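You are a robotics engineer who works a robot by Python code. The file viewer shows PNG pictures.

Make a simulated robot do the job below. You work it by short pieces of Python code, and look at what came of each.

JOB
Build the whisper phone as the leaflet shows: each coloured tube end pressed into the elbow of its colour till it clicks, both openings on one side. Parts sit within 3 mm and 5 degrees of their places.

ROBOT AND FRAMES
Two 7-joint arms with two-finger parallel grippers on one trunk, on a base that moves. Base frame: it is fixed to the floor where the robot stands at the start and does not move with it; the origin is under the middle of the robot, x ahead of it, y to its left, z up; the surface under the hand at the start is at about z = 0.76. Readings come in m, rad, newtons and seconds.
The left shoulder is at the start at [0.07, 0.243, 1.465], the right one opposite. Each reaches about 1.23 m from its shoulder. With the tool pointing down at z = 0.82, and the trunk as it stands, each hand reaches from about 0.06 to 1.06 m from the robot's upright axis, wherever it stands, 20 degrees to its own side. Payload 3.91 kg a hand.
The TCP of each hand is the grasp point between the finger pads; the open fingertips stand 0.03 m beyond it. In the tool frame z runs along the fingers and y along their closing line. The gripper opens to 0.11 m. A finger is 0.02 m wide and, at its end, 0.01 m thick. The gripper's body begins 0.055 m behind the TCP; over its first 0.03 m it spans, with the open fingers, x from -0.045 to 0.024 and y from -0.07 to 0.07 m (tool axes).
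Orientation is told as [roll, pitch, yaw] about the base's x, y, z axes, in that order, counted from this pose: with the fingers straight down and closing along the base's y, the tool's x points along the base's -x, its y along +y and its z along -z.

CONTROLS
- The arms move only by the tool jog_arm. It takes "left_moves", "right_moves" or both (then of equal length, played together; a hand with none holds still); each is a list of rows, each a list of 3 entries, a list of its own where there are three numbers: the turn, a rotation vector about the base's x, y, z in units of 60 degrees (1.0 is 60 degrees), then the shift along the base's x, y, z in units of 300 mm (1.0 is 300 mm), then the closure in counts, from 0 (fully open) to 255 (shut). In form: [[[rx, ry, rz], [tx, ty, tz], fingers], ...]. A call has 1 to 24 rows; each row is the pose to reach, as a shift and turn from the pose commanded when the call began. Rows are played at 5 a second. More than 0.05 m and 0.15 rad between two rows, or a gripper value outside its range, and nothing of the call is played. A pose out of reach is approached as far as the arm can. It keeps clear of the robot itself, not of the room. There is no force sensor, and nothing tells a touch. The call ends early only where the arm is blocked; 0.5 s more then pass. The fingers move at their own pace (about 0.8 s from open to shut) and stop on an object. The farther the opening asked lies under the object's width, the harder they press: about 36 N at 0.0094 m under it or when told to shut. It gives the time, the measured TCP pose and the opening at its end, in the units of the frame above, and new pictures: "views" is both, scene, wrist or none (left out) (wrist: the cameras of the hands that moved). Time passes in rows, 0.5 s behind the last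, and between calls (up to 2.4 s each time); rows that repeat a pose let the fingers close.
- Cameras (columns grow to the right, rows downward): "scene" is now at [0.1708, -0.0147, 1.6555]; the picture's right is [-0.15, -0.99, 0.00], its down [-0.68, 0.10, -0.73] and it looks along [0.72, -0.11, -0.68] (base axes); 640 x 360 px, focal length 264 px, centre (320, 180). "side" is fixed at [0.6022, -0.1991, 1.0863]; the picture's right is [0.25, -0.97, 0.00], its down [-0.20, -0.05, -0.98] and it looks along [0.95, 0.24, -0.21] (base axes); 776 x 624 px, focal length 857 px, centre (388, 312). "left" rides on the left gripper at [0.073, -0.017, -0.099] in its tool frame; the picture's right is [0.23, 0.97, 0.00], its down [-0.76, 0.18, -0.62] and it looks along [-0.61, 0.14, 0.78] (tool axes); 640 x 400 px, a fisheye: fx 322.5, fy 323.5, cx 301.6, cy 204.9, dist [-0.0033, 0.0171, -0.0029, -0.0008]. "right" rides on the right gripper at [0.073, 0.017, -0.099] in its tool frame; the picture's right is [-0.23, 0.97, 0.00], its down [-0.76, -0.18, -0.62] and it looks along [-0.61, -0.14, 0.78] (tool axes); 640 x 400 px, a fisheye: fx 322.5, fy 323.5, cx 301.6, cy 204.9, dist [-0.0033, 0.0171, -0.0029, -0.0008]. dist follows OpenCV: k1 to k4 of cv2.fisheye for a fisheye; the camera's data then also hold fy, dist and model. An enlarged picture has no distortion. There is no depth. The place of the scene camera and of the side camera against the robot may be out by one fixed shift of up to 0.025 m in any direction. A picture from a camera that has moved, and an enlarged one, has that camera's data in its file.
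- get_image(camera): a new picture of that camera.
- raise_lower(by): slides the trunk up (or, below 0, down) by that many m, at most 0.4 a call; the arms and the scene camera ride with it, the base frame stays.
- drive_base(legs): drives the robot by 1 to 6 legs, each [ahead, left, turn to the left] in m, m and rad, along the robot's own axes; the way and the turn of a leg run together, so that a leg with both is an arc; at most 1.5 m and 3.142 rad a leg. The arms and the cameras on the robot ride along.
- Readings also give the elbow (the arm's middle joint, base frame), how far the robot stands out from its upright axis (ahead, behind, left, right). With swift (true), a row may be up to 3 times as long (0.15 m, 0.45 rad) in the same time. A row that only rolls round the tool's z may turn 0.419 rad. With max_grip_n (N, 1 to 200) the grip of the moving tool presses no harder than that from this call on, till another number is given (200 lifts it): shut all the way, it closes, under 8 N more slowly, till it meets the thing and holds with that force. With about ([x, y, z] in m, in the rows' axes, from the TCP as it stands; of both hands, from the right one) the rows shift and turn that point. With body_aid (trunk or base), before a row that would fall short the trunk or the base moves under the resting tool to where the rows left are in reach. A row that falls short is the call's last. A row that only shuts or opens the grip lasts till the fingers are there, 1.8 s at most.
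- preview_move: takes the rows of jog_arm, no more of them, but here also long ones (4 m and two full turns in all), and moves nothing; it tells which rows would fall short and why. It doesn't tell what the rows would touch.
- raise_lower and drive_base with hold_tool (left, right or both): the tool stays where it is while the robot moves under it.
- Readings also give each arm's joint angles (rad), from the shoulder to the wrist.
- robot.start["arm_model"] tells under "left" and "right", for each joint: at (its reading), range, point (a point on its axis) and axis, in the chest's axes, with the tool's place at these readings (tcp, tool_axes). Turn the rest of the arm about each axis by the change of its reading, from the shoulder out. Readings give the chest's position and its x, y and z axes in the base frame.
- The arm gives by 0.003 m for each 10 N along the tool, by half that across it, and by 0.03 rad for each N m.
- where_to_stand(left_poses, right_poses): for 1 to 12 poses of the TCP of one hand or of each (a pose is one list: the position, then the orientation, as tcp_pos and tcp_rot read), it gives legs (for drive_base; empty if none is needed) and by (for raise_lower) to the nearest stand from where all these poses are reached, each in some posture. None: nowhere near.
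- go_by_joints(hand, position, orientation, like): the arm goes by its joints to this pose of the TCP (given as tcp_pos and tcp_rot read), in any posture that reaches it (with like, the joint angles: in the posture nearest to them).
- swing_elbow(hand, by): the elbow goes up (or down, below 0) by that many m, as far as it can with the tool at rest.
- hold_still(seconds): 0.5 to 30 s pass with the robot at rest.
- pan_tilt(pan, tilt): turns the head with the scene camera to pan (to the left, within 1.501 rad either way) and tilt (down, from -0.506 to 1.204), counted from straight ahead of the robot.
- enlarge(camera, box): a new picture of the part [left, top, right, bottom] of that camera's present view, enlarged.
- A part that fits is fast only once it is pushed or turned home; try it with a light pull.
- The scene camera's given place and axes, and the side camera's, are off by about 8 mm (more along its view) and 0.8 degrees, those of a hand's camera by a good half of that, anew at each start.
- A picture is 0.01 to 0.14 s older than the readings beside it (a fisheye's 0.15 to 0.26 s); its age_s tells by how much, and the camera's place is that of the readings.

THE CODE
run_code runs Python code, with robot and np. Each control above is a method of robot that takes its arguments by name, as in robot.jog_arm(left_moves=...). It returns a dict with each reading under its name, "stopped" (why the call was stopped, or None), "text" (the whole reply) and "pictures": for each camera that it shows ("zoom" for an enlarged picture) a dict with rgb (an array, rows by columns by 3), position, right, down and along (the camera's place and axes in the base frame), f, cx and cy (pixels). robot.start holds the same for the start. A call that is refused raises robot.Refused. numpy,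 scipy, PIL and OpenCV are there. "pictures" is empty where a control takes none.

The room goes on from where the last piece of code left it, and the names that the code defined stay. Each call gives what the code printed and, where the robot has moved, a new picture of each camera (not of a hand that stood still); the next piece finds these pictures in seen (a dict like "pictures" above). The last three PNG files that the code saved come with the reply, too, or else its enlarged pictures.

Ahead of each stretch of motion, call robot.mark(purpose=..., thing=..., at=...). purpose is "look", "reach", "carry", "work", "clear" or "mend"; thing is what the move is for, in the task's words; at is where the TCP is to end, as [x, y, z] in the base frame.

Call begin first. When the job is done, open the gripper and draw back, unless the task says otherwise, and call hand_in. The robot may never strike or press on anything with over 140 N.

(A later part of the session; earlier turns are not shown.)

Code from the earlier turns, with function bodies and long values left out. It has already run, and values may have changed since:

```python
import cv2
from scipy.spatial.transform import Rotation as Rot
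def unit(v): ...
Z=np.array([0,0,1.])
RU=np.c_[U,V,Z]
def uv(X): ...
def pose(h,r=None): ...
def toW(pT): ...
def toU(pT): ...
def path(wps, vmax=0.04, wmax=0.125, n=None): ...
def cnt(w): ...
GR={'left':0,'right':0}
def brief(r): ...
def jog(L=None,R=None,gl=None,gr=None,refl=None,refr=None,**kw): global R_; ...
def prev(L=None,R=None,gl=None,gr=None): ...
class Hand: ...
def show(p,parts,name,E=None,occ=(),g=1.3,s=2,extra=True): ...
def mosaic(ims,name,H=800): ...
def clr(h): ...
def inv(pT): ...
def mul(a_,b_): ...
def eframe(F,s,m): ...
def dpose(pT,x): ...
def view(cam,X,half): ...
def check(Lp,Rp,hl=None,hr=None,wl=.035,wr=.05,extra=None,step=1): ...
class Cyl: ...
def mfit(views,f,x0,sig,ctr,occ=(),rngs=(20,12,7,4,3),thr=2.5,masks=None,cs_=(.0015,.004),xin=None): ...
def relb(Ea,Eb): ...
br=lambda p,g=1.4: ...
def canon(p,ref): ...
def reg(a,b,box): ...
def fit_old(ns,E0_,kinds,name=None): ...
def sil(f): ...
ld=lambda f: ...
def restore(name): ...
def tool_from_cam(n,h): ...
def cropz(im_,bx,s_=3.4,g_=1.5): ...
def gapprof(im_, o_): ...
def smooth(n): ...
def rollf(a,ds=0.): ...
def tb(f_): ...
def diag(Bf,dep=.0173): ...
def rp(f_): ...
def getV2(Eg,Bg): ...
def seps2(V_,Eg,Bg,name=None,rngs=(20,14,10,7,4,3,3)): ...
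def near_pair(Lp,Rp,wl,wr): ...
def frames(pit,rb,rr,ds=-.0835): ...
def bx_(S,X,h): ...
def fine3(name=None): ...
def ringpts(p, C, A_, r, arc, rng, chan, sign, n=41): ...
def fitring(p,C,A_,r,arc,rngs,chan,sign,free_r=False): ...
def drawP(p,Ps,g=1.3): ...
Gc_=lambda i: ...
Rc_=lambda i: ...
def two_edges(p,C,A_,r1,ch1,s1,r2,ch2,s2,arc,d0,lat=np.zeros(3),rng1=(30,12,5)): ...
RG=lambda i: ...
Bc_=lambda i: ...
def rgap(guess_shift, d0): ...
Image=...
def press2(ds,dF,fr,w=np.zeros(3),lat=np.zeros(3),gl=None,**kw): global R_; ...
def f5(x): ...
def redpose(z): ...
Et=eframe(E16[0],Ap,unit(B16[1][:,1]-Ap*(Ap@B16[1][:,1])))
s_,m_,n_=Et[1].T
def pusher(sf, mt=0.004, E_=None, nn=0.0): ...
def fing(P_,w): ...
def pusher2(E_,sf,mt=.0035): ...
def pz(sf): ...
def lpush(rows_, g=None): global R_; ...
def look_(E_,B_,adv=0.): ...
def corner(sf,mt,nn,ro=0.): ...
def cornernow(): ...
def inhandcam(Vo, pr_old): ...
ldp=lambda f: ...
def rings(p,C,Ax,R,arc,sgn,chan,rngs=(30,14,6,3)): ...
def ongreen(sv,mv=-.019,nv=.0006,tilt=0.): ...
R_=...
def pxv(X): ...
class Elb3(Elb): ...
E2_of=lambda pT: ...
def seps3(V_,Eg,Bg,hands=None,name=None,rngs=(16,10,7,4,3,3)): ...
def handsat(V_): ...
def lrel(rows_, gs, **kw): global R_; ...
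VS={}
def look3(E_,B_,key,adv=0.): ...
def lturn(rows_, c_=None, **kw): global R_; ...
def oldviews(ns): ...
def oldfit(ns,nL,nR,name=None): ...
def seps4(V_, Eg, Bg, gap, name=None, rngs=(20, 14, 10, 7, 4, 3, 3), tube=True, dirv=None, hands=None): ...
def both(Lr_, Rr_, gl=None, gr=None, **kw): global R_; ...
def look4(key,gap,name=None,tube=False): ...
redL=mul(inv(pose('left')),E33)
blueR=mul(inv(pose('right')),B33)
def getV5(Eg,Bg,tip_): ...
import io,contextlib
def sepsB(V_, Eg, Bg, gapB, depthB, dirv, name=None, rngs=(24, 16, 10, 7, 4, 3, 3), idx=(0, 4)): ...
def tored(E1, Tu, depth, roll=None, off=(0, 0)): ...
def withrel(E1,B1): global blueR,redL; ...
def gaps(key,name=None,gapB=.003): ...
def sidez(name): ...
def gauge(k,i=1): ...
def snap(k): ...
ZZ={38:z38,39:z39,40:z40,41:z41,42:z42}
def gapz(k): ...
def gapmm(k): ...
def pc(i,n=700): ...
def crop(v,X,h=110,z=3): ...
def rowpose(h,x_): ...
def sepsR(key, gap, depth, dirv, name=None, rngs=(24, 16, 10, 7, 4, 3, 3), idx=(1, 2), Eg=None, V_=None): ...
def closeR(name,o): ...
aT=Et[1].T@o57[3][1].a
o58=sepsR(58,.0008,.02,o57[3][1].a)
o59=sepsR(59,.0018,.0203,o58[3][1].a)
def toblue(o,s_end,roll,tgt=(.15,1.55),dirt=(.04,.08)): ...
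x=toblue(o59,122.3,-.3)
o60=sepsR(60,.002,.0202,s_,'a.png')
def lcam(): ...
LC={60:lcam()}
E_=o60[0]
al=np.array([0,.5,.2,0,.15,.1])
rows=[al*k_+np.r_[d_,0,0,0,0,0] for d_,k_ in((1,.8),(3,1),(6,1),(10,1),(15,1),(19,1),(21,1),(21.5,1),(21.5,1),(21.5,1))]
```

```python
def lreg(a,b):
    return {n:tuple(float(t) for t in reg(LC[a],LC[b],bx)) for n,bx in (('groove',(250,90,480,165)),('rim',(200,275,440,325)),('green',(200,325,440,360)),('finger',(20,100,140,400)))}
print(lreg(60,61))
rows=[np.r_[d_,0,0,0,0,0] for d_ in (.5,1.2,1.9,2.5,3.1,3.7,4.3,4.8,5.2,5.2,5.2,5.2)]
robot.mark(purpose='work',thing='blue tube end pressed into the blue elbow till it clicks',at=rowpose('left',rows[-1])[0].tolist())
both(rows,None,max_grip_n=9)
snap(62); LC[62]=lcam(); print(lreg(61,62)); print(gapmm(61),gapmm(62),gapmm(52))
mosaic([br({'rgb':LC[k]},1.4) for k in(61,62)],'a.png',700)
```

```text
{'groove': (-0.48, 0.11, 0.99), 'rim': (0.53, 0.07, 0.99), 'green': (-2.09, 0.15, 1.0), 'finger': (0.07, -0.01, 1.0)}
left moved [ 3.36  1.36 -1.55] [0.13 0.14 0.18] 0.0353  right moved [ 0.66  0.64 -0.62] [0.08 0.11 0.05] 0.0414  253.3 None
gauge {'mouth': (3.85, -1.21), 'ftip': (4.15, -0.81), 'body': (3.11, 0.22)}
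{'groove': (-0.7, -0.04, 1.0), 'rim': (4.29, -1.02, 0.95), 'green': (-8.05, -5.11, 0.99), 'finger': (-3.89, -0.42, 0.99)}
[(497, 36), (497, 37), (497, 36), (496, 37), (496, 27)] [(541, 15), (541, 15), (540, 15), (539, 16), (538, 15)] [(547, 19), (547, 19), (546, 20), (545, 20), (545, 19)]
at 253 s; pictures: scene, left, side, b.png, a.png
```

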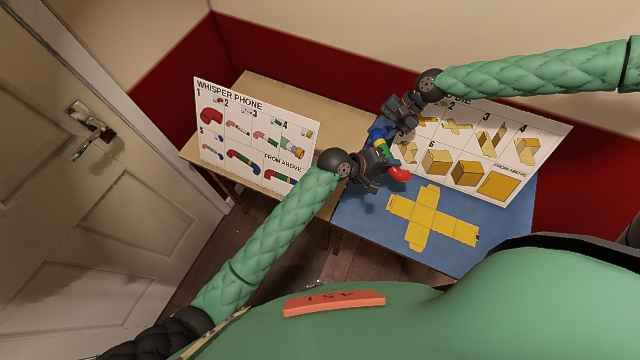

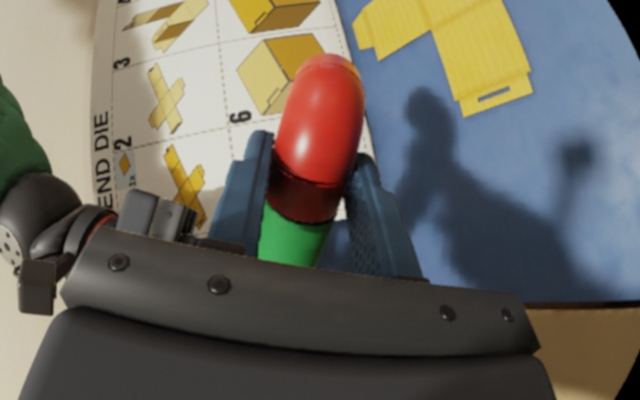

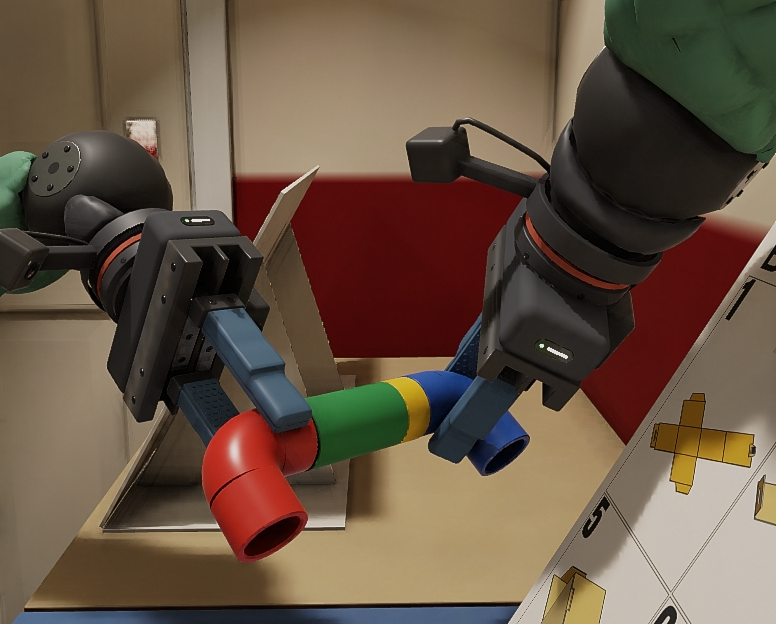

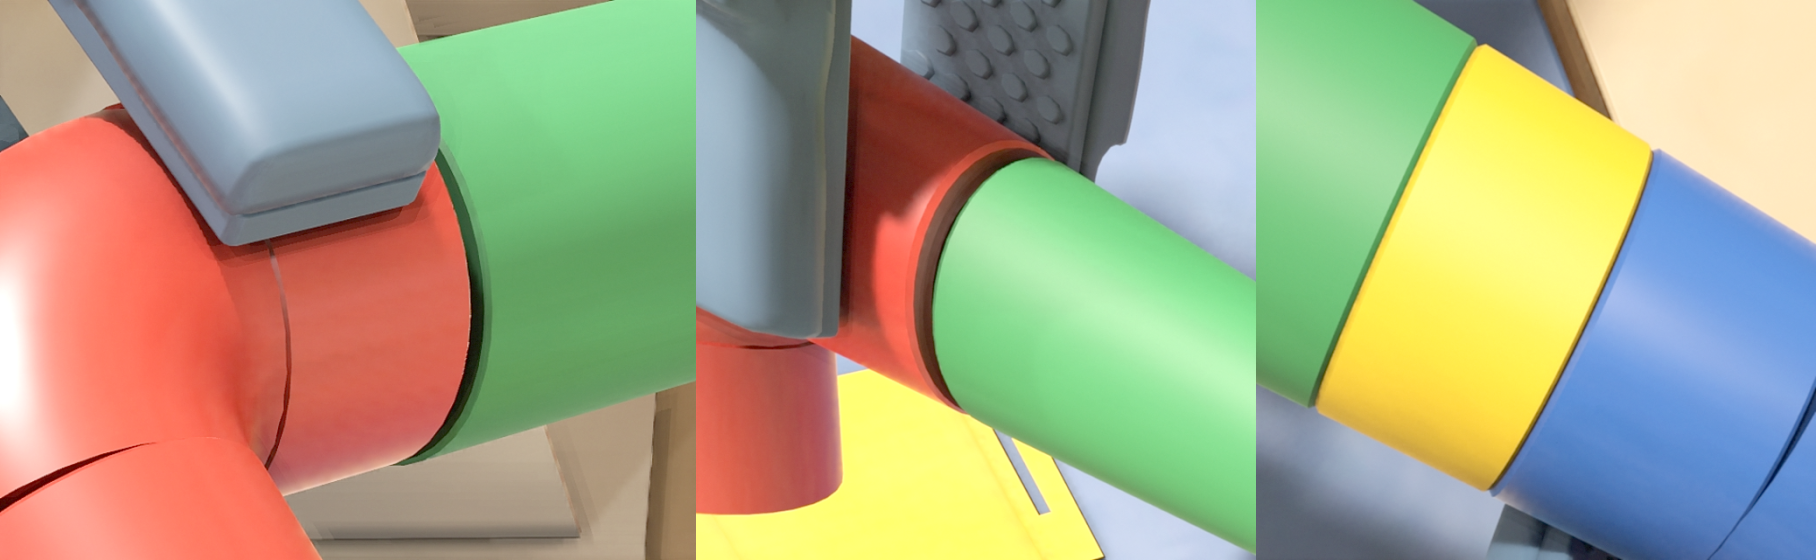

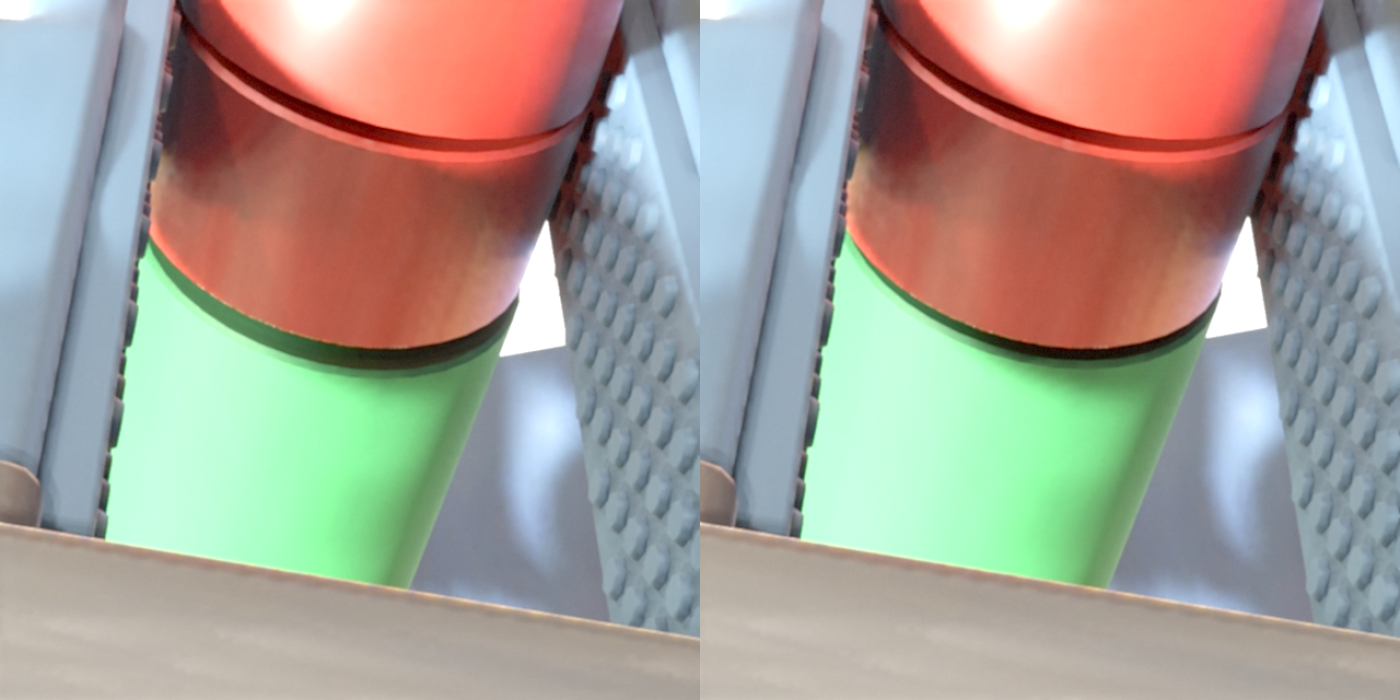

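```python
rows=[np.r_[-d_,0,0,0,0,0] for d_ in (.6,1.2,1.5,1.5,1.5,1.5,1.5,1.5)]
robot.mark(purpose='clear',thing='red elbow',at=rowpose('left',rows[-1])[0].tolist())
both(rows,None,gl=[255]*3+[cnt(.046)]*5)
snap(63); LC[63]=lcam(); print(gapmm(62),gapmm(63))
o63=seps4(VS[63],mul(pose('left'),redL),mul(pose('right'),blueR),.001,'a.png',tube=False)
```

```text
left moved [ 1.15 -1.05  0.2 ] [ 0.05 -0.24 -0.04] 0.0465  right moved [-1.57 -0.53 -0.76] [-0.05 -0.06 -0.16] 0.0414  255.2 None
gauge {'mouth': (0.16, 1.07), 'ftip': (0.13, 1.64), 'body': (-0.25, 2.11)}
[(541, 15), (541, 15), (540, 15), (539, 16), (538, 15)] [(531, 16), (531, 16), (531, 15), (530, 16), (529, 16)]
depth mm 21.22  lateral (m,n) mm [-0.21 -0.02]  turn deg (roll,about m,about n) [-0.19  0.78 -0.14]
   green: in red [0.82 0.17 0.27] dir [-0.06  0.19] dir in blue [0.07 0.97] ring top to blue -0.75
   in Et: red [46.95  0.12  0.81] [-0.67  0.04  0.11] blue [126.79   0.07   0.75] [-0.86  0.82 -0.03]
at 255 s; pictures: scene, left, side, b.png, a.png
```

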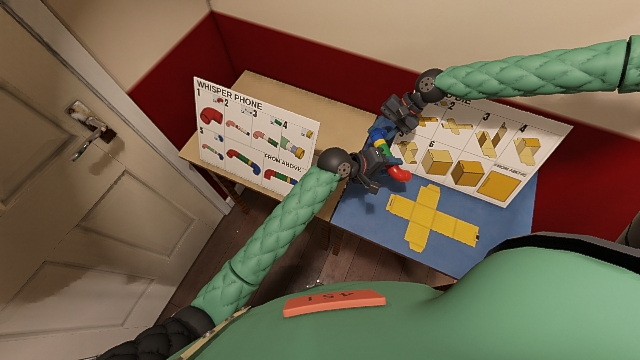

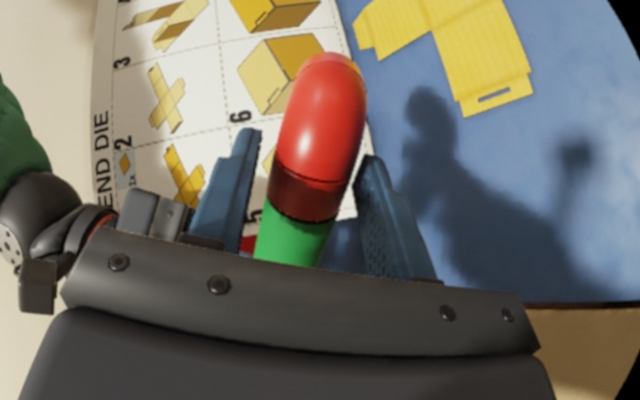

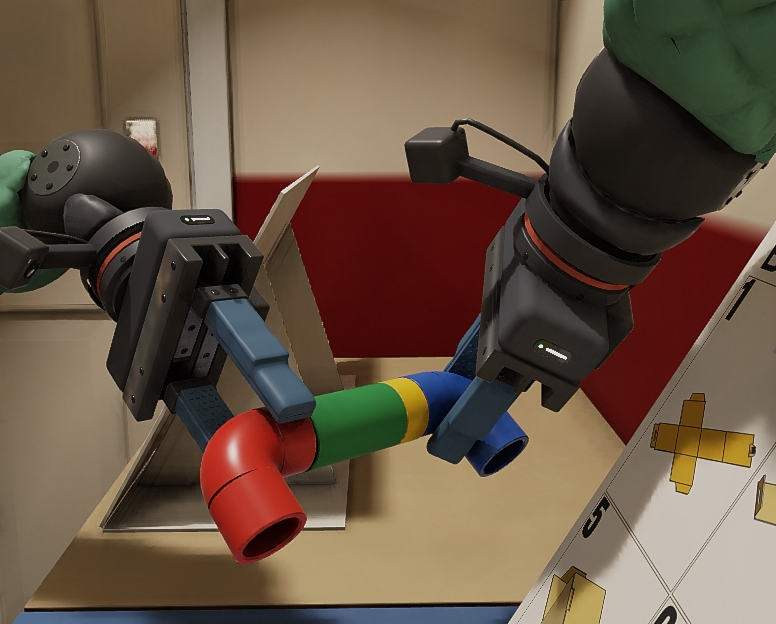

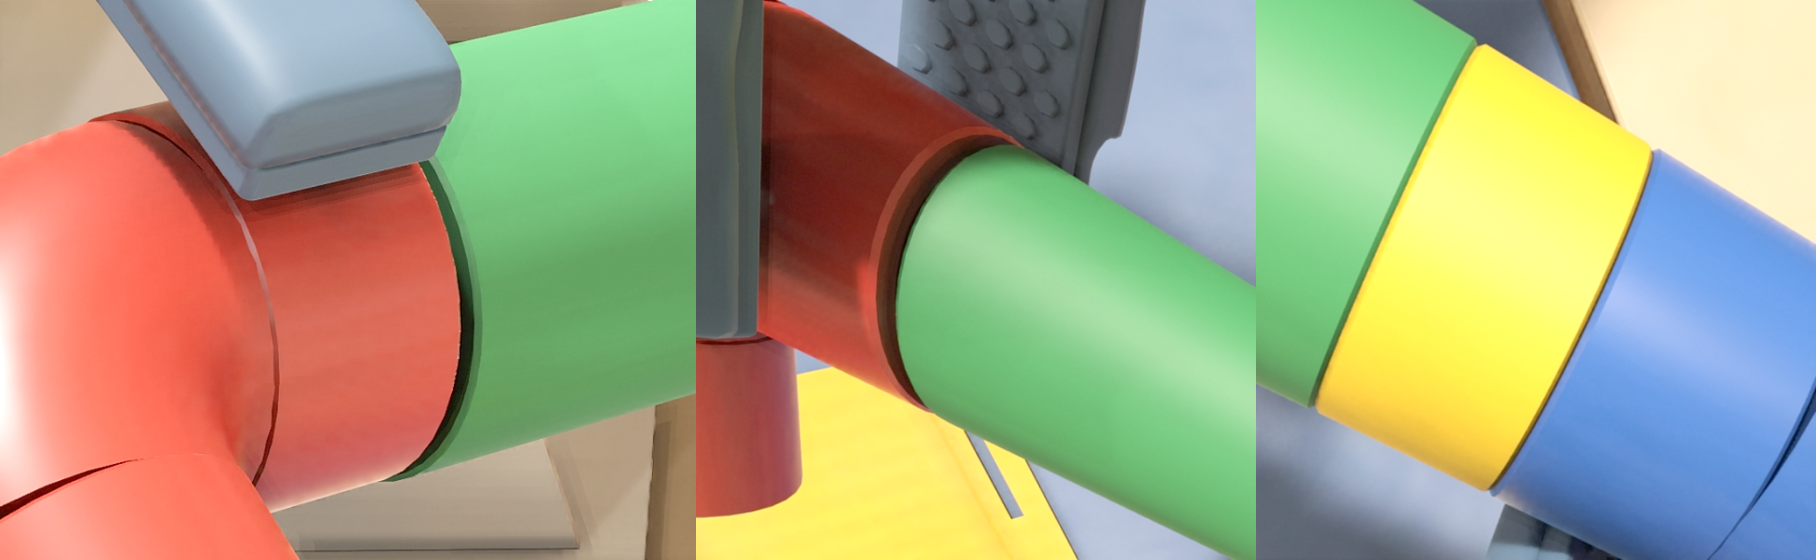

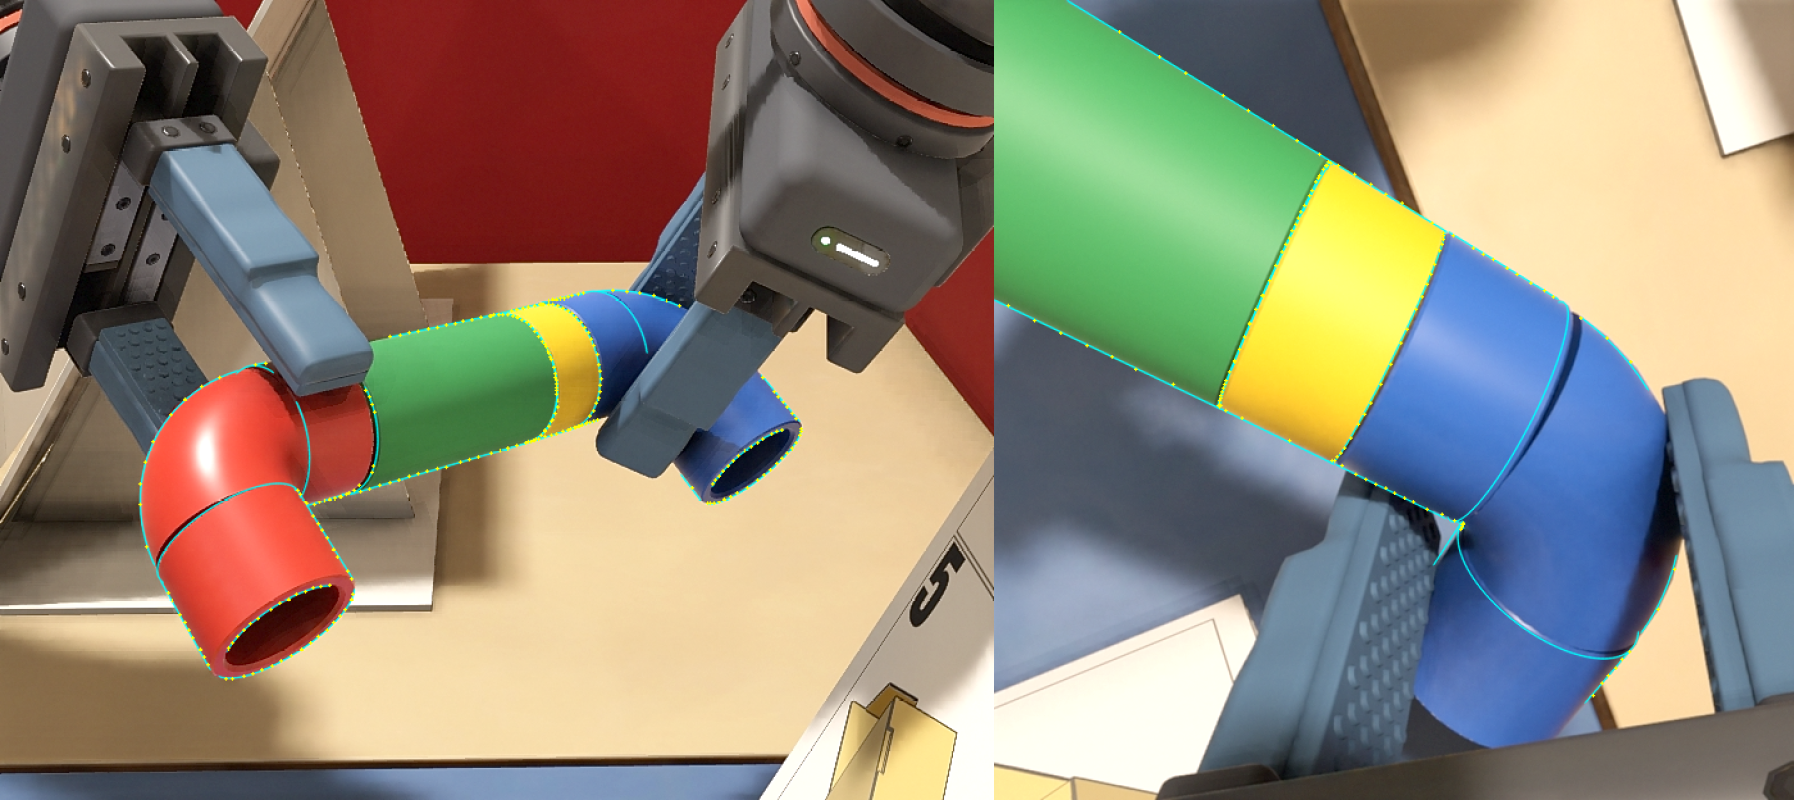

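```python
S6=VS[63][0]; E63,B63=o63[:2]
def pb(X,h): return bx_(S6,X,h)
Xr=E63[0]-s_*.042+E63[1][:,1]*.048; Xb=B63[0]+s_*.042+B63[1][:,1]*.048
for k in(53,62,63):
    im=canon(VS[k][0],S6); print(k,'red mouth',reg(S6['rgb'],im,pb(Xr,55))[:2],'blue mouth',reg(S6['rgb'],im,pb(Xb,35))[:2],'ring',reg(S6['rgb'],im,pb(B63[0]-s_*.012,35))[:2])
print('px/mm at red mouth',S6['f']/np.linalg.norm(Xr-S6['position'])*1e-3)
print('s,m,n in uv',uv(s_).round(3),uv(m_).round(3),uv(n_).round(3)); print('red rim',uv(E63[0]),'blue rim',uv(B63[0])); brief(R_)
ps=robot.get_image(camera='scene')['pictures']['scene']
z_=robot.enlarge(camera='scene',box=[170,55,470,225])['pictures']['zoom']; Image.fromarray(cv2.resize(br(z_,1.1),None,fx=2,fy=2,interpolation=cv2.INTER_CUBIC)).save('a.png')
```

```text
53 red mouth (np.float64(1.47), np.float64(-0.57)) blue mouth (np.float64(-0.15), np.float64(-0.05)) ring (np.float64(-0.31), np.float64(0.31))
62 red mouth (np.float64(1.17), np.float64(-0.92)) blue mouth (np.float64(1.73), np.float64(-1.21)) ring (np.float64(2.1), np.float64(-1.26))
63 red mouth (np.float64(-0.06), np.float64(-0.04)) blue mouth (np.float64(-0.08), np.float64(-0.05)) ring (np.float64(-0.01), np.float64(0.01))
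px/mm at red mouth 3.399553905948847
s,m,n in uv [ 0.691 -0.721 -0.047] [-0.604 -0.54  -0.586] [ 0.397  0.433 -0.809]
red rim [ 0.944  -0.3067  0.9185] blue rim [ 0.9992 -0.3643  0.9149]
t 255.2 stopped None
left uvz [ 0.9471 -0.2842  0.9307] rot [-1.044, 0.048, -0.579] w 0.0465 q [0.175, 0.079, -0.983, 1.806, 0.799, -0.955, 0.934] elb [1.2019 0.3053 0.9362]
right uvz [ 1.0054 -0.4015  0.9243] rot [0.488, 0.454, -1.258] w 0.0414 q [1.084, 1.239, -1.772, 1.881, 1.937, -0.674, 1.028] elb [ 0.5108 -0.4153  1.3596]
at 255 s; pictures: a.png
```

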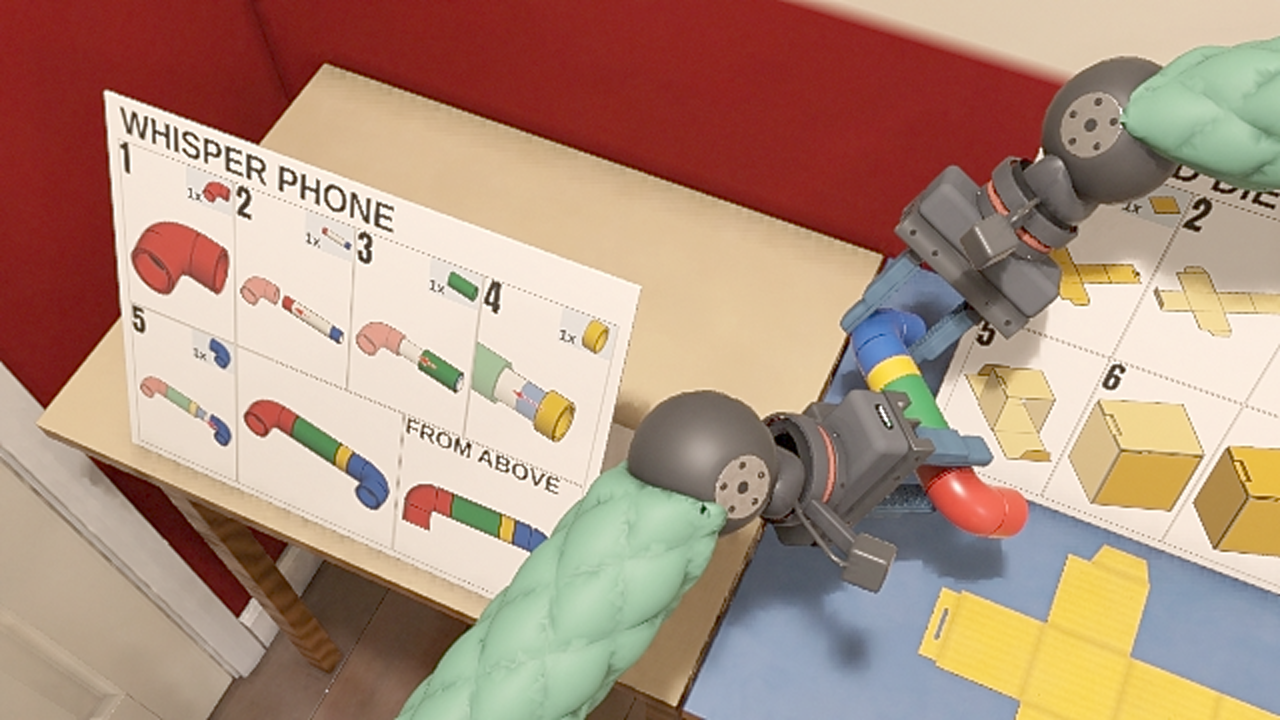

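```python
Gq=o63[3][1]
sA=unit(unit(B63[0]-E63[0])+Gq.a); mA=E63[1][:,1]+B63[1][:,1]; mA=unit(mA-sA*(sA@mA)); Aw=eframe(E63[0],sA,mA)
asmR=mul(inv(pose('right')),Aw); print(asmR)
loc=np.array([[-.01,0,0],[-.025,.001,0],[-.036,.007,0],[-.042,.022,0],[-.042,.037,0]]); locB=loc*[-1,1,1]+[.0805,0,0]
PH=np.vstack([loc,locB,np.outer(np.linspace(.008,.072,5),[1,0,0])]); heldP=(asmR[0]+PH@asmR[1].T,np.full(len(PH),.0195))
def onTable(u,v,yaw,z):
    s=np.array([np.cos(np.radians(yaw)),np.sin(np.radians(yaw)),0]); m=np.array([s[1],-s[0],0]); return mul(eframe([u,v,z],s,m),inv(asmR))
cR=toU(pose('right')); cL=toU(pose('left')); print(cR[0],cL[0])
for u,v,yaw in((1.15,-.40,-44),(1.16,-.41,-35),(1.16,-.41,-25)):
    G=onTable(u,v,yaw,.786); print(u,v,yaw,G[0].round(3),G[1][:,2].round(3))
    A_=mul(G,asmR); P_=A_[0]+PH@A_[1].T; print('  extent u',(P_[:,0].min()-.018).round(3),(P_[:,0].max()+.018).round(3),'v',(P_[:,1].min()-.018).round(3),(P_[:,1].max()+.018).round(3))
    mid=onTable(u-.05,v+.035,yaw,.86)
    pr_=path([cR,mid,onTable(u,v,yaw,.81),G],vmax=.025,wmax=.09)
    L1=(cL[0]-cL[1][:,2]*.05,cL[1]); L2=(np.array([.93,-.13,1.03]),cL[1])
    pl_=path([cL,L1,L2],vmax=.03); n0=3; pr2=[cR]*n0+pr_; pl2=pl_+[pl_[-1]]*(len(pr2)-len(pl_))
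    check(pl2,pr2,hr=heldP,wl=.06,wr=.0414,step=2)
```

```text
(array([ 0.0861, -0.0714,  0.0169]), array([[-0.708 , -0.7062,  0.002 ],
       [ 0.7049, -0.7068, -0.0597],
       [ 0.0436, -0.0409,  0.9982]]))
[ 1.0054 -0.4015  0.9243] [ 0.9471 -0.2842  0.9307]
1.15 -0.4 -44 [ 1.222 -0.485  0.807] [ 0.06  -0.001 -0.998]
  extent u 1.076 1.247 v -0.53 -0.362
0 [ 0.958 -0.278  0.937] [ 1.005 -0.402  0.924] LR 8 Lroom 76 Rroom 30 sw 15 109 mg 0.49 0.66 q6L -0.96 
2 [ 0.98  -0.242  0.966] [ 1.005 -0.402  0.924] LR 40 Lroom 78 Rroom 30 sw 17 109 mg 0.55 0.66 q6L -1.01 
4 [ 0.972 -0.196  0.996] [ 1.04  -0.407  0.922] LR 77 Lroom 119 Rroom 29 sw 16 107 mg 0.46 0.66 q6L -1.06 
6 [ 0.949 -0.153  1.019] [ 1.081 -0.416  0.916] LR 144 Lroom 169 Rroom 47 sw 13 106 mg 0.35 0.68 q6L -1.09 
8 [ 0.93 -0.13  1.03] [ 1.12  -0.428  0.904] LR 205 Lroom 200 Rroom 56 sw 11 106 mg 0.30 0.66 q6L -1.11 
10 [ 0.93 -0.13  1.03] [ 1.16  -0.444  0.887] LR 244 Lroom 200 Rroom 50 sw 11 106 mg 0.30 0.64 q6L -1.11 
12 [ 0.93 -0.13  1.03] [ 1.197 -0.465  0.867] LR 262 Lroom 200 Rroom 53 sw 11 106 mg 0.30 0.64 q6L -1.11 
14 [ 0.93 -0.13  1.03] [ 1.222 -0.485  0.834] LR 263 Lroom 200 Rroom 33 sw 11 106 mg 0.30 0.65 q6L -1.11 
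16 [ 0.93 -0.13  1.03] [ 1.222 -0.485  0.807] LR 253 Lroom 200 Rroom 7 sw 11 107 mg 0.30 0.65 q6L -1.11 
1.16 -0.41 -35 [ 1.244 -0.482  0.807] [ 0.059  0.008 -0.998]
  extent u 1.086 1.269 v -0.529 -0.377
0 [ 0.958 -0.278  0.937] [ 1.005 -0.402  0.924] LR 8 Lroom 76 Rroom 30 sw 15 109 mg 0.49 0.66 q6L -0.96 
2 [ 0.98  -0.242  0.966] [ 1.005 -0.402  0.924] LR 40 Lroom 78 Rroom 30 sw 17 109 mg 0.55 0.66 q6L -1.01 
4 [ 0.972 -0.196  0.996] [ 1.042 -0.405  0.923] LR 78 Lroom 119 Rroom 29 sw 16 107 mg 0.46 0.67 q6L -1.06 
6 [ 0.949 -0.153  1.019] [ 1.089 -0.413  0.916] LR 148 Lroom 169 Rroom 53 sw 13 106 mg 0.35 0.69 q6L -1.09 
8 [ 0.93 -0.13  1.03] [ 1.133 -0.425  0.905] LR 212 Lroom 200 Rroom 55 sw 11 105 mg 0.30 0.67 q6L -1.11 
10 [ 0.93 -0.13  1.03] [ 1.177 -0.44   0.889] LR 253 Lroom 200 Rroom 50 sw 11 105 mg 0.30 0.64 q6L -1.11 
12 [ 0.93 -0.13  1.03] [ 1.216 -0.461  0.869] LR 262 Lroom 200 Rroom 53 sw 11 106 mg 0.30 0.64 q6L -1.11 
14 [ 0.93 -0.13  1.03] [ 1.244 -0.482  0.836] LR 256 Lroom 200 Rroom 35 sw 11 106 mg 0.30 0.66 q6L -1.11 
16 [ 0.93 -0.13  1.03] [ 1.244 -0.482  0.807] LR 245 Lroom 200 Rroom 7 sw 11 106 mg 0.30 0.66 q6L -1.11 
1.16 -0.41 -25 [ 1.256 -0.467  0.807] [ 0.057  0.019 -0.998]
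  extent u 1.088 1.281 v -0.513 -0.382
0 [ 0.958 -0.278  0.937] [ 1.005 -0.402  0.924] LR 8 Lroom 76 Rroom 30 sw 15 109 mg 0.49 0.66 q6L -0.96 
2 [ 0.98  -0.242  0.966] [ 1.005 -0.402  0.924] LR 40 Lroom 78 Rroom 30 sw 17 109 mg 0.55 0.66 q6L -1.01 
4 [ 0.972 -0.196  0.996] [ 1.041 -0.402  0.923] LR 79 Lroom 119 Rroom 29 sw 16 107 mg 0.46 0.67 q6L -1.06 
6 [ 0.949 -0.153  1.019] [ 1.085 -0.406  0.918] LR 145 Lroom 169 Rroom 53 sw 13 105 mg 0.35 0.69 q6L -1.09 
8 [ 0.93 -0.13  1.03] [ 1.126 -0.412  0.909] LR 204 Lroom 200 Rroom 57 sw 11 105 mg 0.30 0.69 q6L -1.11 
10 [ 0.93 -0.13  1.03] [ 1.169 -0.421  0.896] LR 241 Lroom 200 Rroom 50 sw 11 105 mg 0.30 0.65 q6L -1.11 
12 [ 0.93 -0.13  1.03] [ 1.211 -0.434  0.878] LR 251 Lroom 200 Rroom 52 sw 11 105 mg 0.30 0.64 q6L -1.11 
14 [ 0.93 -0.13  1.03] [ 1.245 -0.457  0.854] LR 259 Lroom 200 Rroom 53 sw 11 105 mg 0.30 0.65 q6L -1.11 
16 [ 0.93 -0.13  1.03] [ 1.256 -0.467  0.816] LR 245 Lroom 200 Rroom 15 sw 11 105 mg 0.30 0.66 q6L -1.11 
17 [ 0.93 -0.13  1.03] [ 1.256 -0.467  0.807] LR 242 Lroom 200 Rroom 7 sw 11 106 mg 0.30 0.65 q6L -1.11
at 255 s; pictures: none, as the robot has not moved
```

```python
u,v,yaw=1.16,-.41,-35; G=onTable(u,v,yaw,.788)
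pr_=path([cR,onTable(u-.05,v+.035,yaw,.86),onTable(u,v,yaw,.812),G],vmax=.024,wmax=.085)
L0=(cL[0]-cL[1][:,2]*.025,cL[1]); L1=(cL[0]-cL[1][:,2]*.05,cL[1]); L2=(np.array([.955,-.18,1.005]),cL[1])
pl_=path([cL,L0,L1,L2],vmax=.024); pr2=[cR]*3+pr_+[G]*2; pl2=pl_+[pl_[-1]]*(len(pr2)-len(pl_)); print(len(pr2))
print([(cL[1].T@(p[0]-cL[0])*1e3).round(1).tolist() for p in pl_[:4]])
check(pl2,pr2,hr=heldP,wl=.06,wr=.0414,step=3)
prev(L=[toW(x) for x in pl2],R=[toW(x) for x in pr2],gl=cnt(.07))
```

```text
20
[[-0.0, -0.0, -11.0], [-0.8, 0.3, -32.9], [2.7, -1.1, -53.3], [16.9, -6.0, -69.3]]
0 [ 0.954 -0.278  0.936] [ 1.005 -0.402  0.924] LR 6 Lroom 78 Rroom 30 sw 15 109 mg 0.48 0.66 q6L -0.96 
3 [ 0.979 -0.235  0.972] [ 1.017 -0.402  0.924] LR 41 Lroom 84 Rroom 30 sw 17 108 mg 0.56 0.66 q6L -1.02 
6 [ 0.959 -0.186  1.002] [ 1.082 -0.412  0.917] LR 106 Lroom 137 Rroom 48 sw 15 106 mg 0.43 0.69 q6L -1.07 
9 [ 0.955 -0.18   1.005] [ 1.143 -0.428  0.902] LR 161 Lroom 144 Rroom 53 sw 14 105 mg 0.42 0.66 q6L -1.07 
12 [ 0.955 -0.18   1.005] [ 1.202 -0.452  0.877] LR 213 Lroom 144 Rroom 51 sw 14 106 mg 0.42 0.64 q6L -1.07 
15 [ 0.955 -0.18   1.005] [ 1.244 -0.482  0.836] LR 221 Lroom 144 Rroom 35 sw 14 106 mg 0.42 0.66 q6L -1.07 
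18 [ 0.955 -0.18   1.005] [ 1.244 -0.482  0.809] LR 212 Lroom 144 Rroom 9 sw 14 106 mg 0.42 0.66 q6L -1.07 
19 [ 0.955 -0.18   1.005] [ 1.244 -0.482  0.809] LR 212 Lroom 144 Rroom 9 sw 14 106 mg 0.42 0.66 q6L -1.07 
every row is in reach
at 255 s; pictures: scene, side
```

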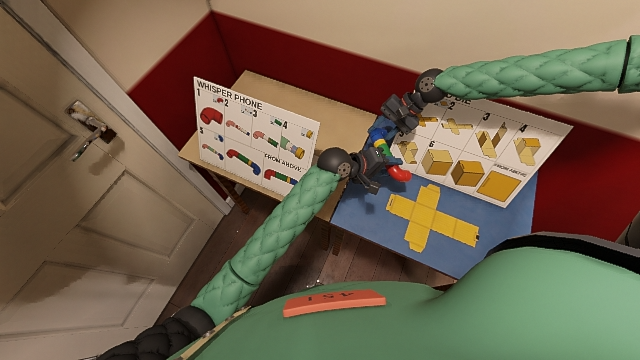

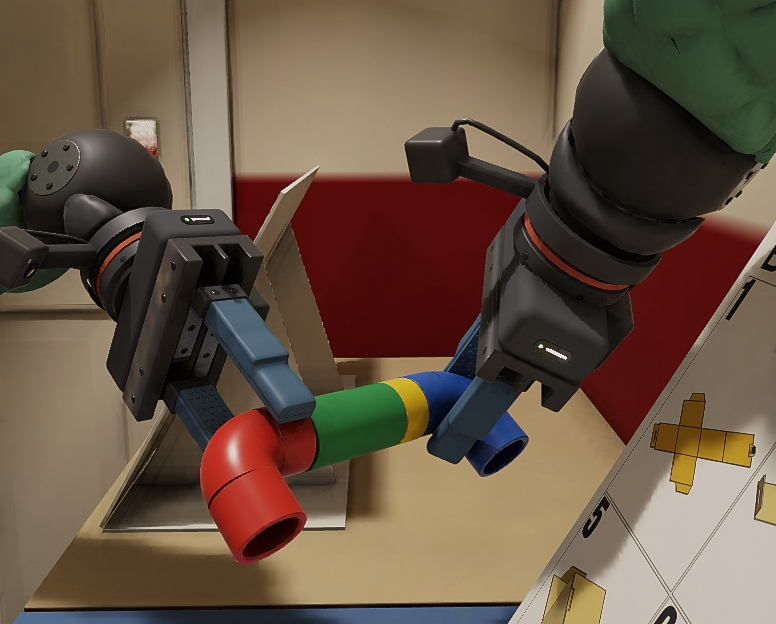

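```python
robot.mark(purpose='carry',thing='whisper phone (onto the table)',at=toW(G)[0].tolist())
r=jog(L=[toW(x) for x in pl2],R=[toW(x) for x in pr2],gl=cnt(.07)); clr('right'); clr('left')
def fitphone(key,Ag,name=None,rngs=(24,16,10,7,4,3,3),hands=None,idx=(0,3)):
    sA=Ag[1][:,0]; mA=Ag[1][:,1]; c_=Ag[0]+sA*.04+mA*.015; hands=hands or [Hand('left'),Hand('right')]
    Eg=Ag; Bg=eframe(Ag[0]+sA*.0805,-sA,mA); sag=np.array([0,0,-.0006])
    VS[key]=V_=[view('side',c_,.115),view('side',Ag[0]-sA*.015+mA*.015,.055),view('side',Bg[0]+sA*.015+mA*.015,.055),view('right',c_,.11),view('right',Ag[0]-sA*.015+mA*.01,.055),view('right',Bg[0]+sA*.012+mA*.012,.055),view('scene',c_,.115)]
    def f_(x):
        G=dpose((Ag[0]+sA*.0007+sag,Ag[1]),x[12:18]); Y=dpose((Ag[0]+sA*.0635+sag,Ag[1]),x[18:24])
        return [E2_of(dpose(Eg,x[:6])),Cyl(G[0],G[1][:,0],'green'),Cyl(Y[0],Y[1][:,0],'yellow'),E2_of(dpose(Bg,x[6:12]))]
    with contextlib.redirect_stdout(io.StringIO()):
        x,VV_,E_,cov,xa=mfit(V_,f_,np.zeros(24),([.003]*3+[.04]*3)*2+([.003]*3+[.03]*3)*2,c_,hands,cs_=(.002,.003),rngs=rngs)
    E1=dpose(Eg,x[:6]); B1=dpose(Bg,x[6:12]); P=f_(x); relb(E1,B1); print('rim to rim',np.linalg.norm(B1[0]-E1[0])*1e3,'n pts',[len(e) for e in E_])
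    for nm,F in(('red',E1),('blue',B1)): print(nm,'rim',uv(F[0]).round(4),'mouth z',round((F[0]+F[1]@[-.042,.048,0])[2],4),'slopes deg',np.degrees(F[1][2,:2]).round(2))
    print('green',uv(P[1].B).round(4),'slope',np.degrees(P[1].a[2]).round(2),'in red',(E1[1].T@(P[1].B-E1[0])*1e3).round(2),np.degrees(E1[1].T@P[1].a)[1:].round(2),'yellow',uv(P[2].B).round(4))
    if name: mosaic([show(VV_[i],P,None,E_[i],hands,s=1) for i in idx],name,800)
    return E1,B1,VV_,P
o64=fitphone(64,mul(pose('right'),asmR),'a.png')
```

```text
left err mm [-1.4193  1.6296  0.3   ] deg [-0.  0. -0.]
right err mm [ 1.481  -1.6804 -0.3916] deg [-0.13  0.08  0.07]
t 259.9 stopped None
left uvz [ 0.9536 -0.1784  1.0053] rot [-1.044, 0.048, -0.579] w 0.0703 q [0.084, 0.197, -0.976, 2.117, 0.716, -1.075, 1.066] elb [1.2149 0.3838 0.9328]
right uvz [ 1.2457 -0.4841  0.8089] rot [0.058, -0.004, -1.146] w 0.0414 q [1.21, 0.639, -1.918, 1.381, 1.347, -0.915, 1.426] elb [ 0.8237 -0.453   1.2936]
right clear arm 0.064 hand 0.05 swivel 106 chest z 1.4648
left clear arm 0.195 hand 0.146 swivel 14 chest z 1.4648
depth mm 21.05  lateral (m,n) mm [-0.65 -0.41]  turn deg (roll,about m,about n) [-0.12  1.05  0.  ]
rim to rim 80.01046136914694 n pts [569, 464, 435, 396, 162, 268, 485]
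red rim [ 1.161  -0.4106  0.7886] mouth z 0.7889 slopes deg [-0.35  0.05]
blue rim [ 1.2268 -0.4562  0.7885] mouth z 0.7892 slopes deg [-0.7   0.17]
green [ 1.1621 -0.411   0.7881] slope 0.08 in red [ 1.17 -0.27  0.55] [-0.24 -0.42] yellow [ 1.2133 -0.4468  0.7882]
at 260 s; pictures: scene, right, left, side, a.png
```

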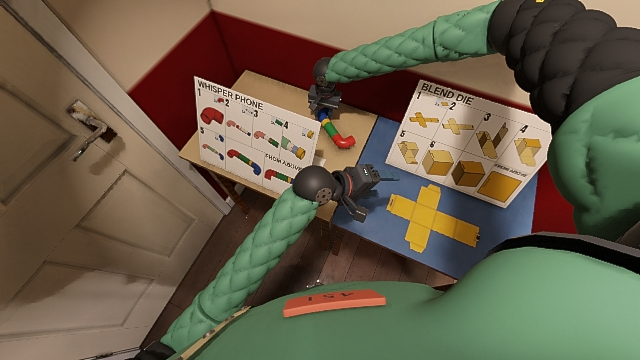

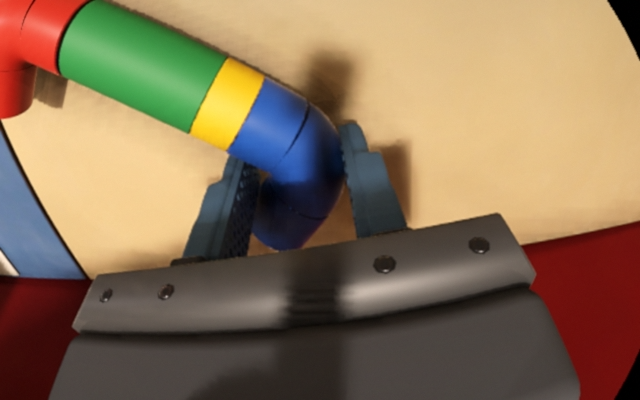

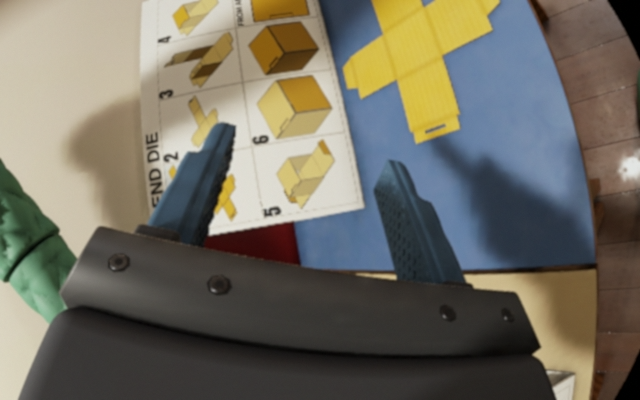

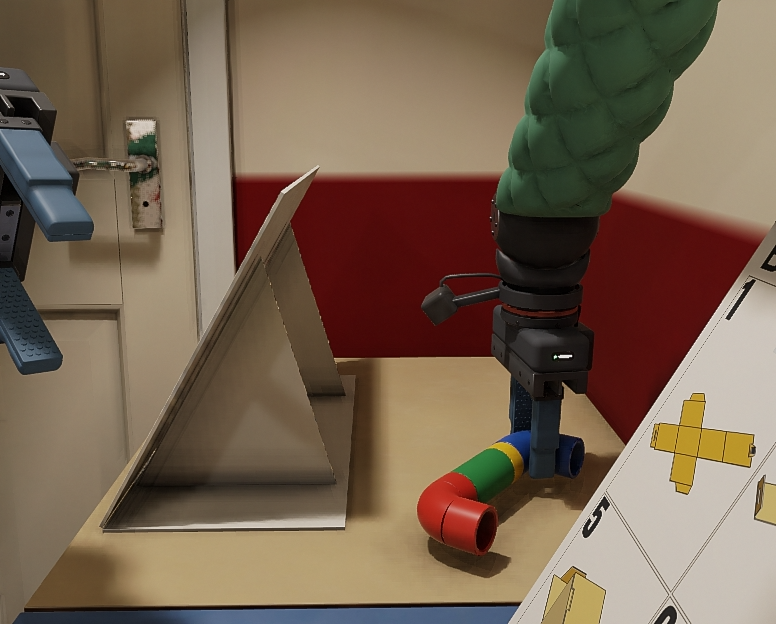

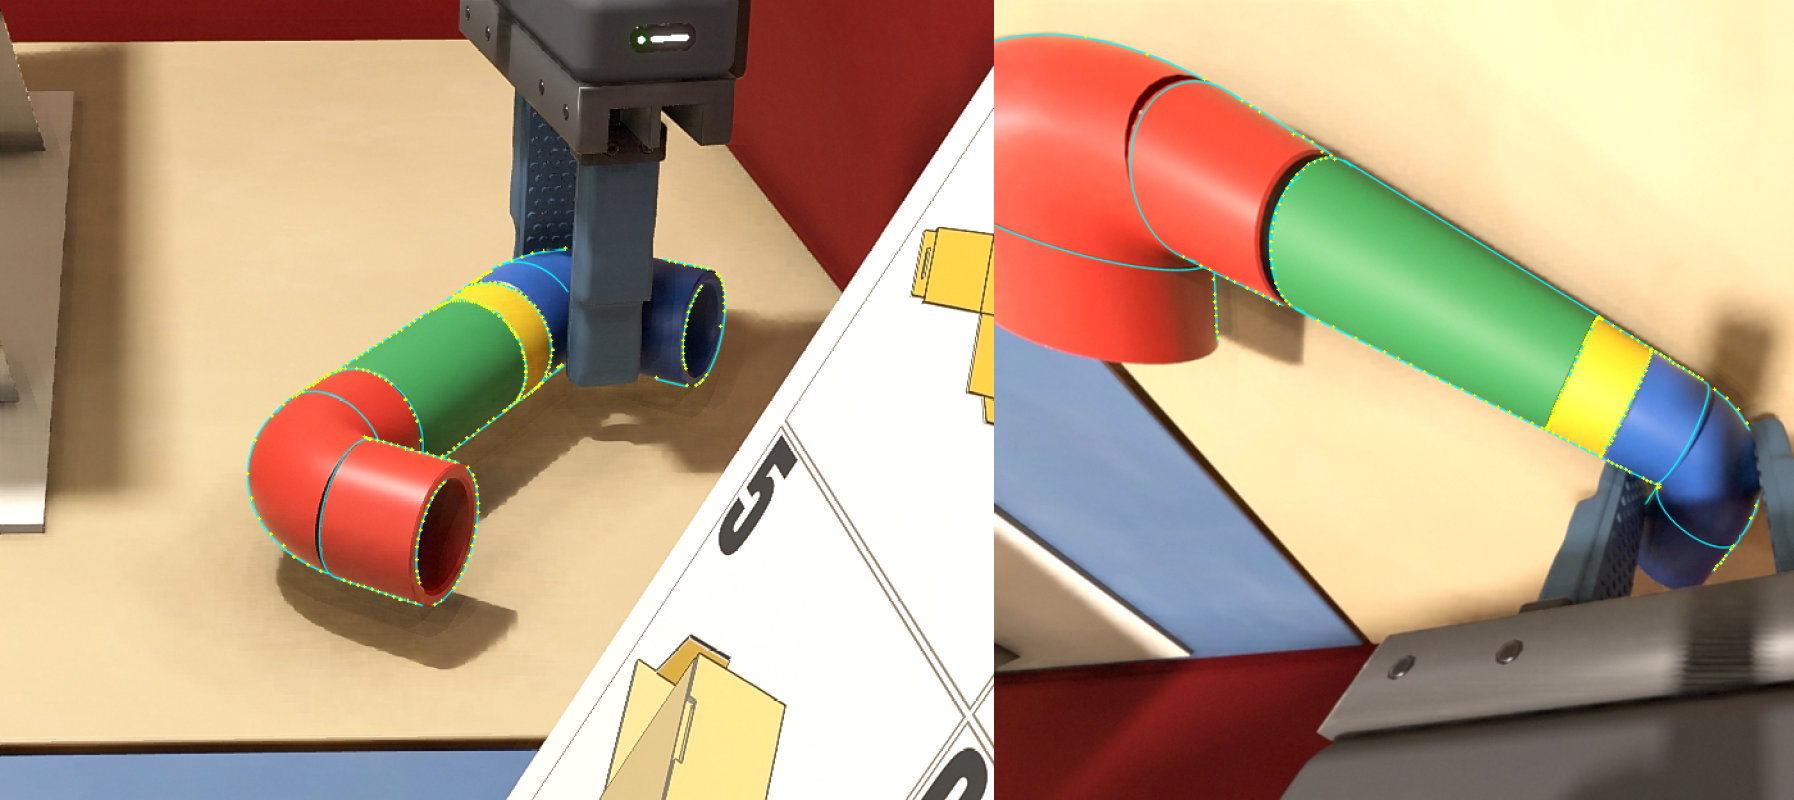

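```python
Afin=mul(pose('right'),asmR); pr0=pose('right')
robot.mark(purpose='carry',thing='whisper phone (set down on the table)',at=(pr0[0]-Z*.0102).tolist())
def zrow(d,g): return [[0,0,0],(np.array(d)/.3).tolist(),int(g)]
R_=robot.jog_arm(right_moves=[zrow([0,0,-d_],255) for d_ in(.003,.0065,.009,.0102)]); brief(R_)
up=RU@np.array([-.02,.035,.105])
robot.mark(purpose='clear',thing='whisper phone',at=(pose('right')[0]+up).tolist())
g_=cnt(.062)
rows=[zrow([0,0,0],cnt(.048)),zrow([0,0,0],g_),zrow([0,0,.001],g_),zrow([0,0,.010],g_),zrow([0,0,.028],g_),zrow(RU@np.array([-.002,.004,.052]),cnt(.07)),zrow(RU@np.array([-.009,.016,.078]),cnt(.08)),zrow(RU@np.array([-.017,.03,.098]),cnt(.08)),zrow(up,cnt(.08))]
R_=robot.jog_arm(right_moves=rows); GR['right']=cnt(.08); brief(R_); clr('right')
o65=fitphone(65,(Afin[0]-Z*.0105,Afin[1]),'a.png')
```

```text
t 260.9 stopped None
left uvz [ 0.9536 -0.1784  1.0053] rot [-1.044, 0.048, -0.579] w 0.0703 q [0.084, 0.195, -0.976, 2.117, 0.716, -1.075, 1.066] elb [1.2149 0.3838 0.9328]
right uvz [ 1.2442 -0.4831  0.8009] rot [0.058, -0.004, -1.146] w 0.0414 q [1.196, 0.632, -1.916, 1.365, 1.344, -0.906, 1.421] elb [ 0.8258 -0.4532  1.2867]
t 263.7 stopped None
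left uvz [ 0.9538 -0.1785  1.0051] rot [-1.044, 0.05, -0.579] w 0.0703 q [0.084, 0.197, -0.974, 2.115, 0.717, -1.072, 1.065] elb [1.2168 0.3846 0.9362]
right uvz [ 1.2253 -0.447   0.903 ] rot [0.061, -0.002, -1.147] w 0.08 q [1.311, 0.745, -1.913, 1.632, 1.311, -1.011, 1.55] elb [ 0.7748 -0.4723  1.347 ]
right clear arm 0.049 hand 0.065 swivel 104 chest z 1.4654
depth mm 20.53  lateral (m,n) mm [-0.56 -0.09]  turn deg (roll,about m,about n) [-0.17  0.75 -0.03]
rim to rim 80.52706472622671 n pts [629, 498, 505, 470, 162, 270, 486]
red rim [ 1.161  -0.4105  0.7767] mouth z 0.7771 slopes deg [-0.14  0.41]
blue rim [ 1.2273 -0.4562  0.7766] mouth z 0.7775 slopes deg [-0.62  0.58]
green [ 1.1621 -0.4108  0.7761] slope 0.68 in red [ 1.02 -0.41  0.59] [ 0.6  -0.81] yellow [ 1.213  -0.447   0.7768]
at 264 s; pictures: scene, right, side, a.png
```

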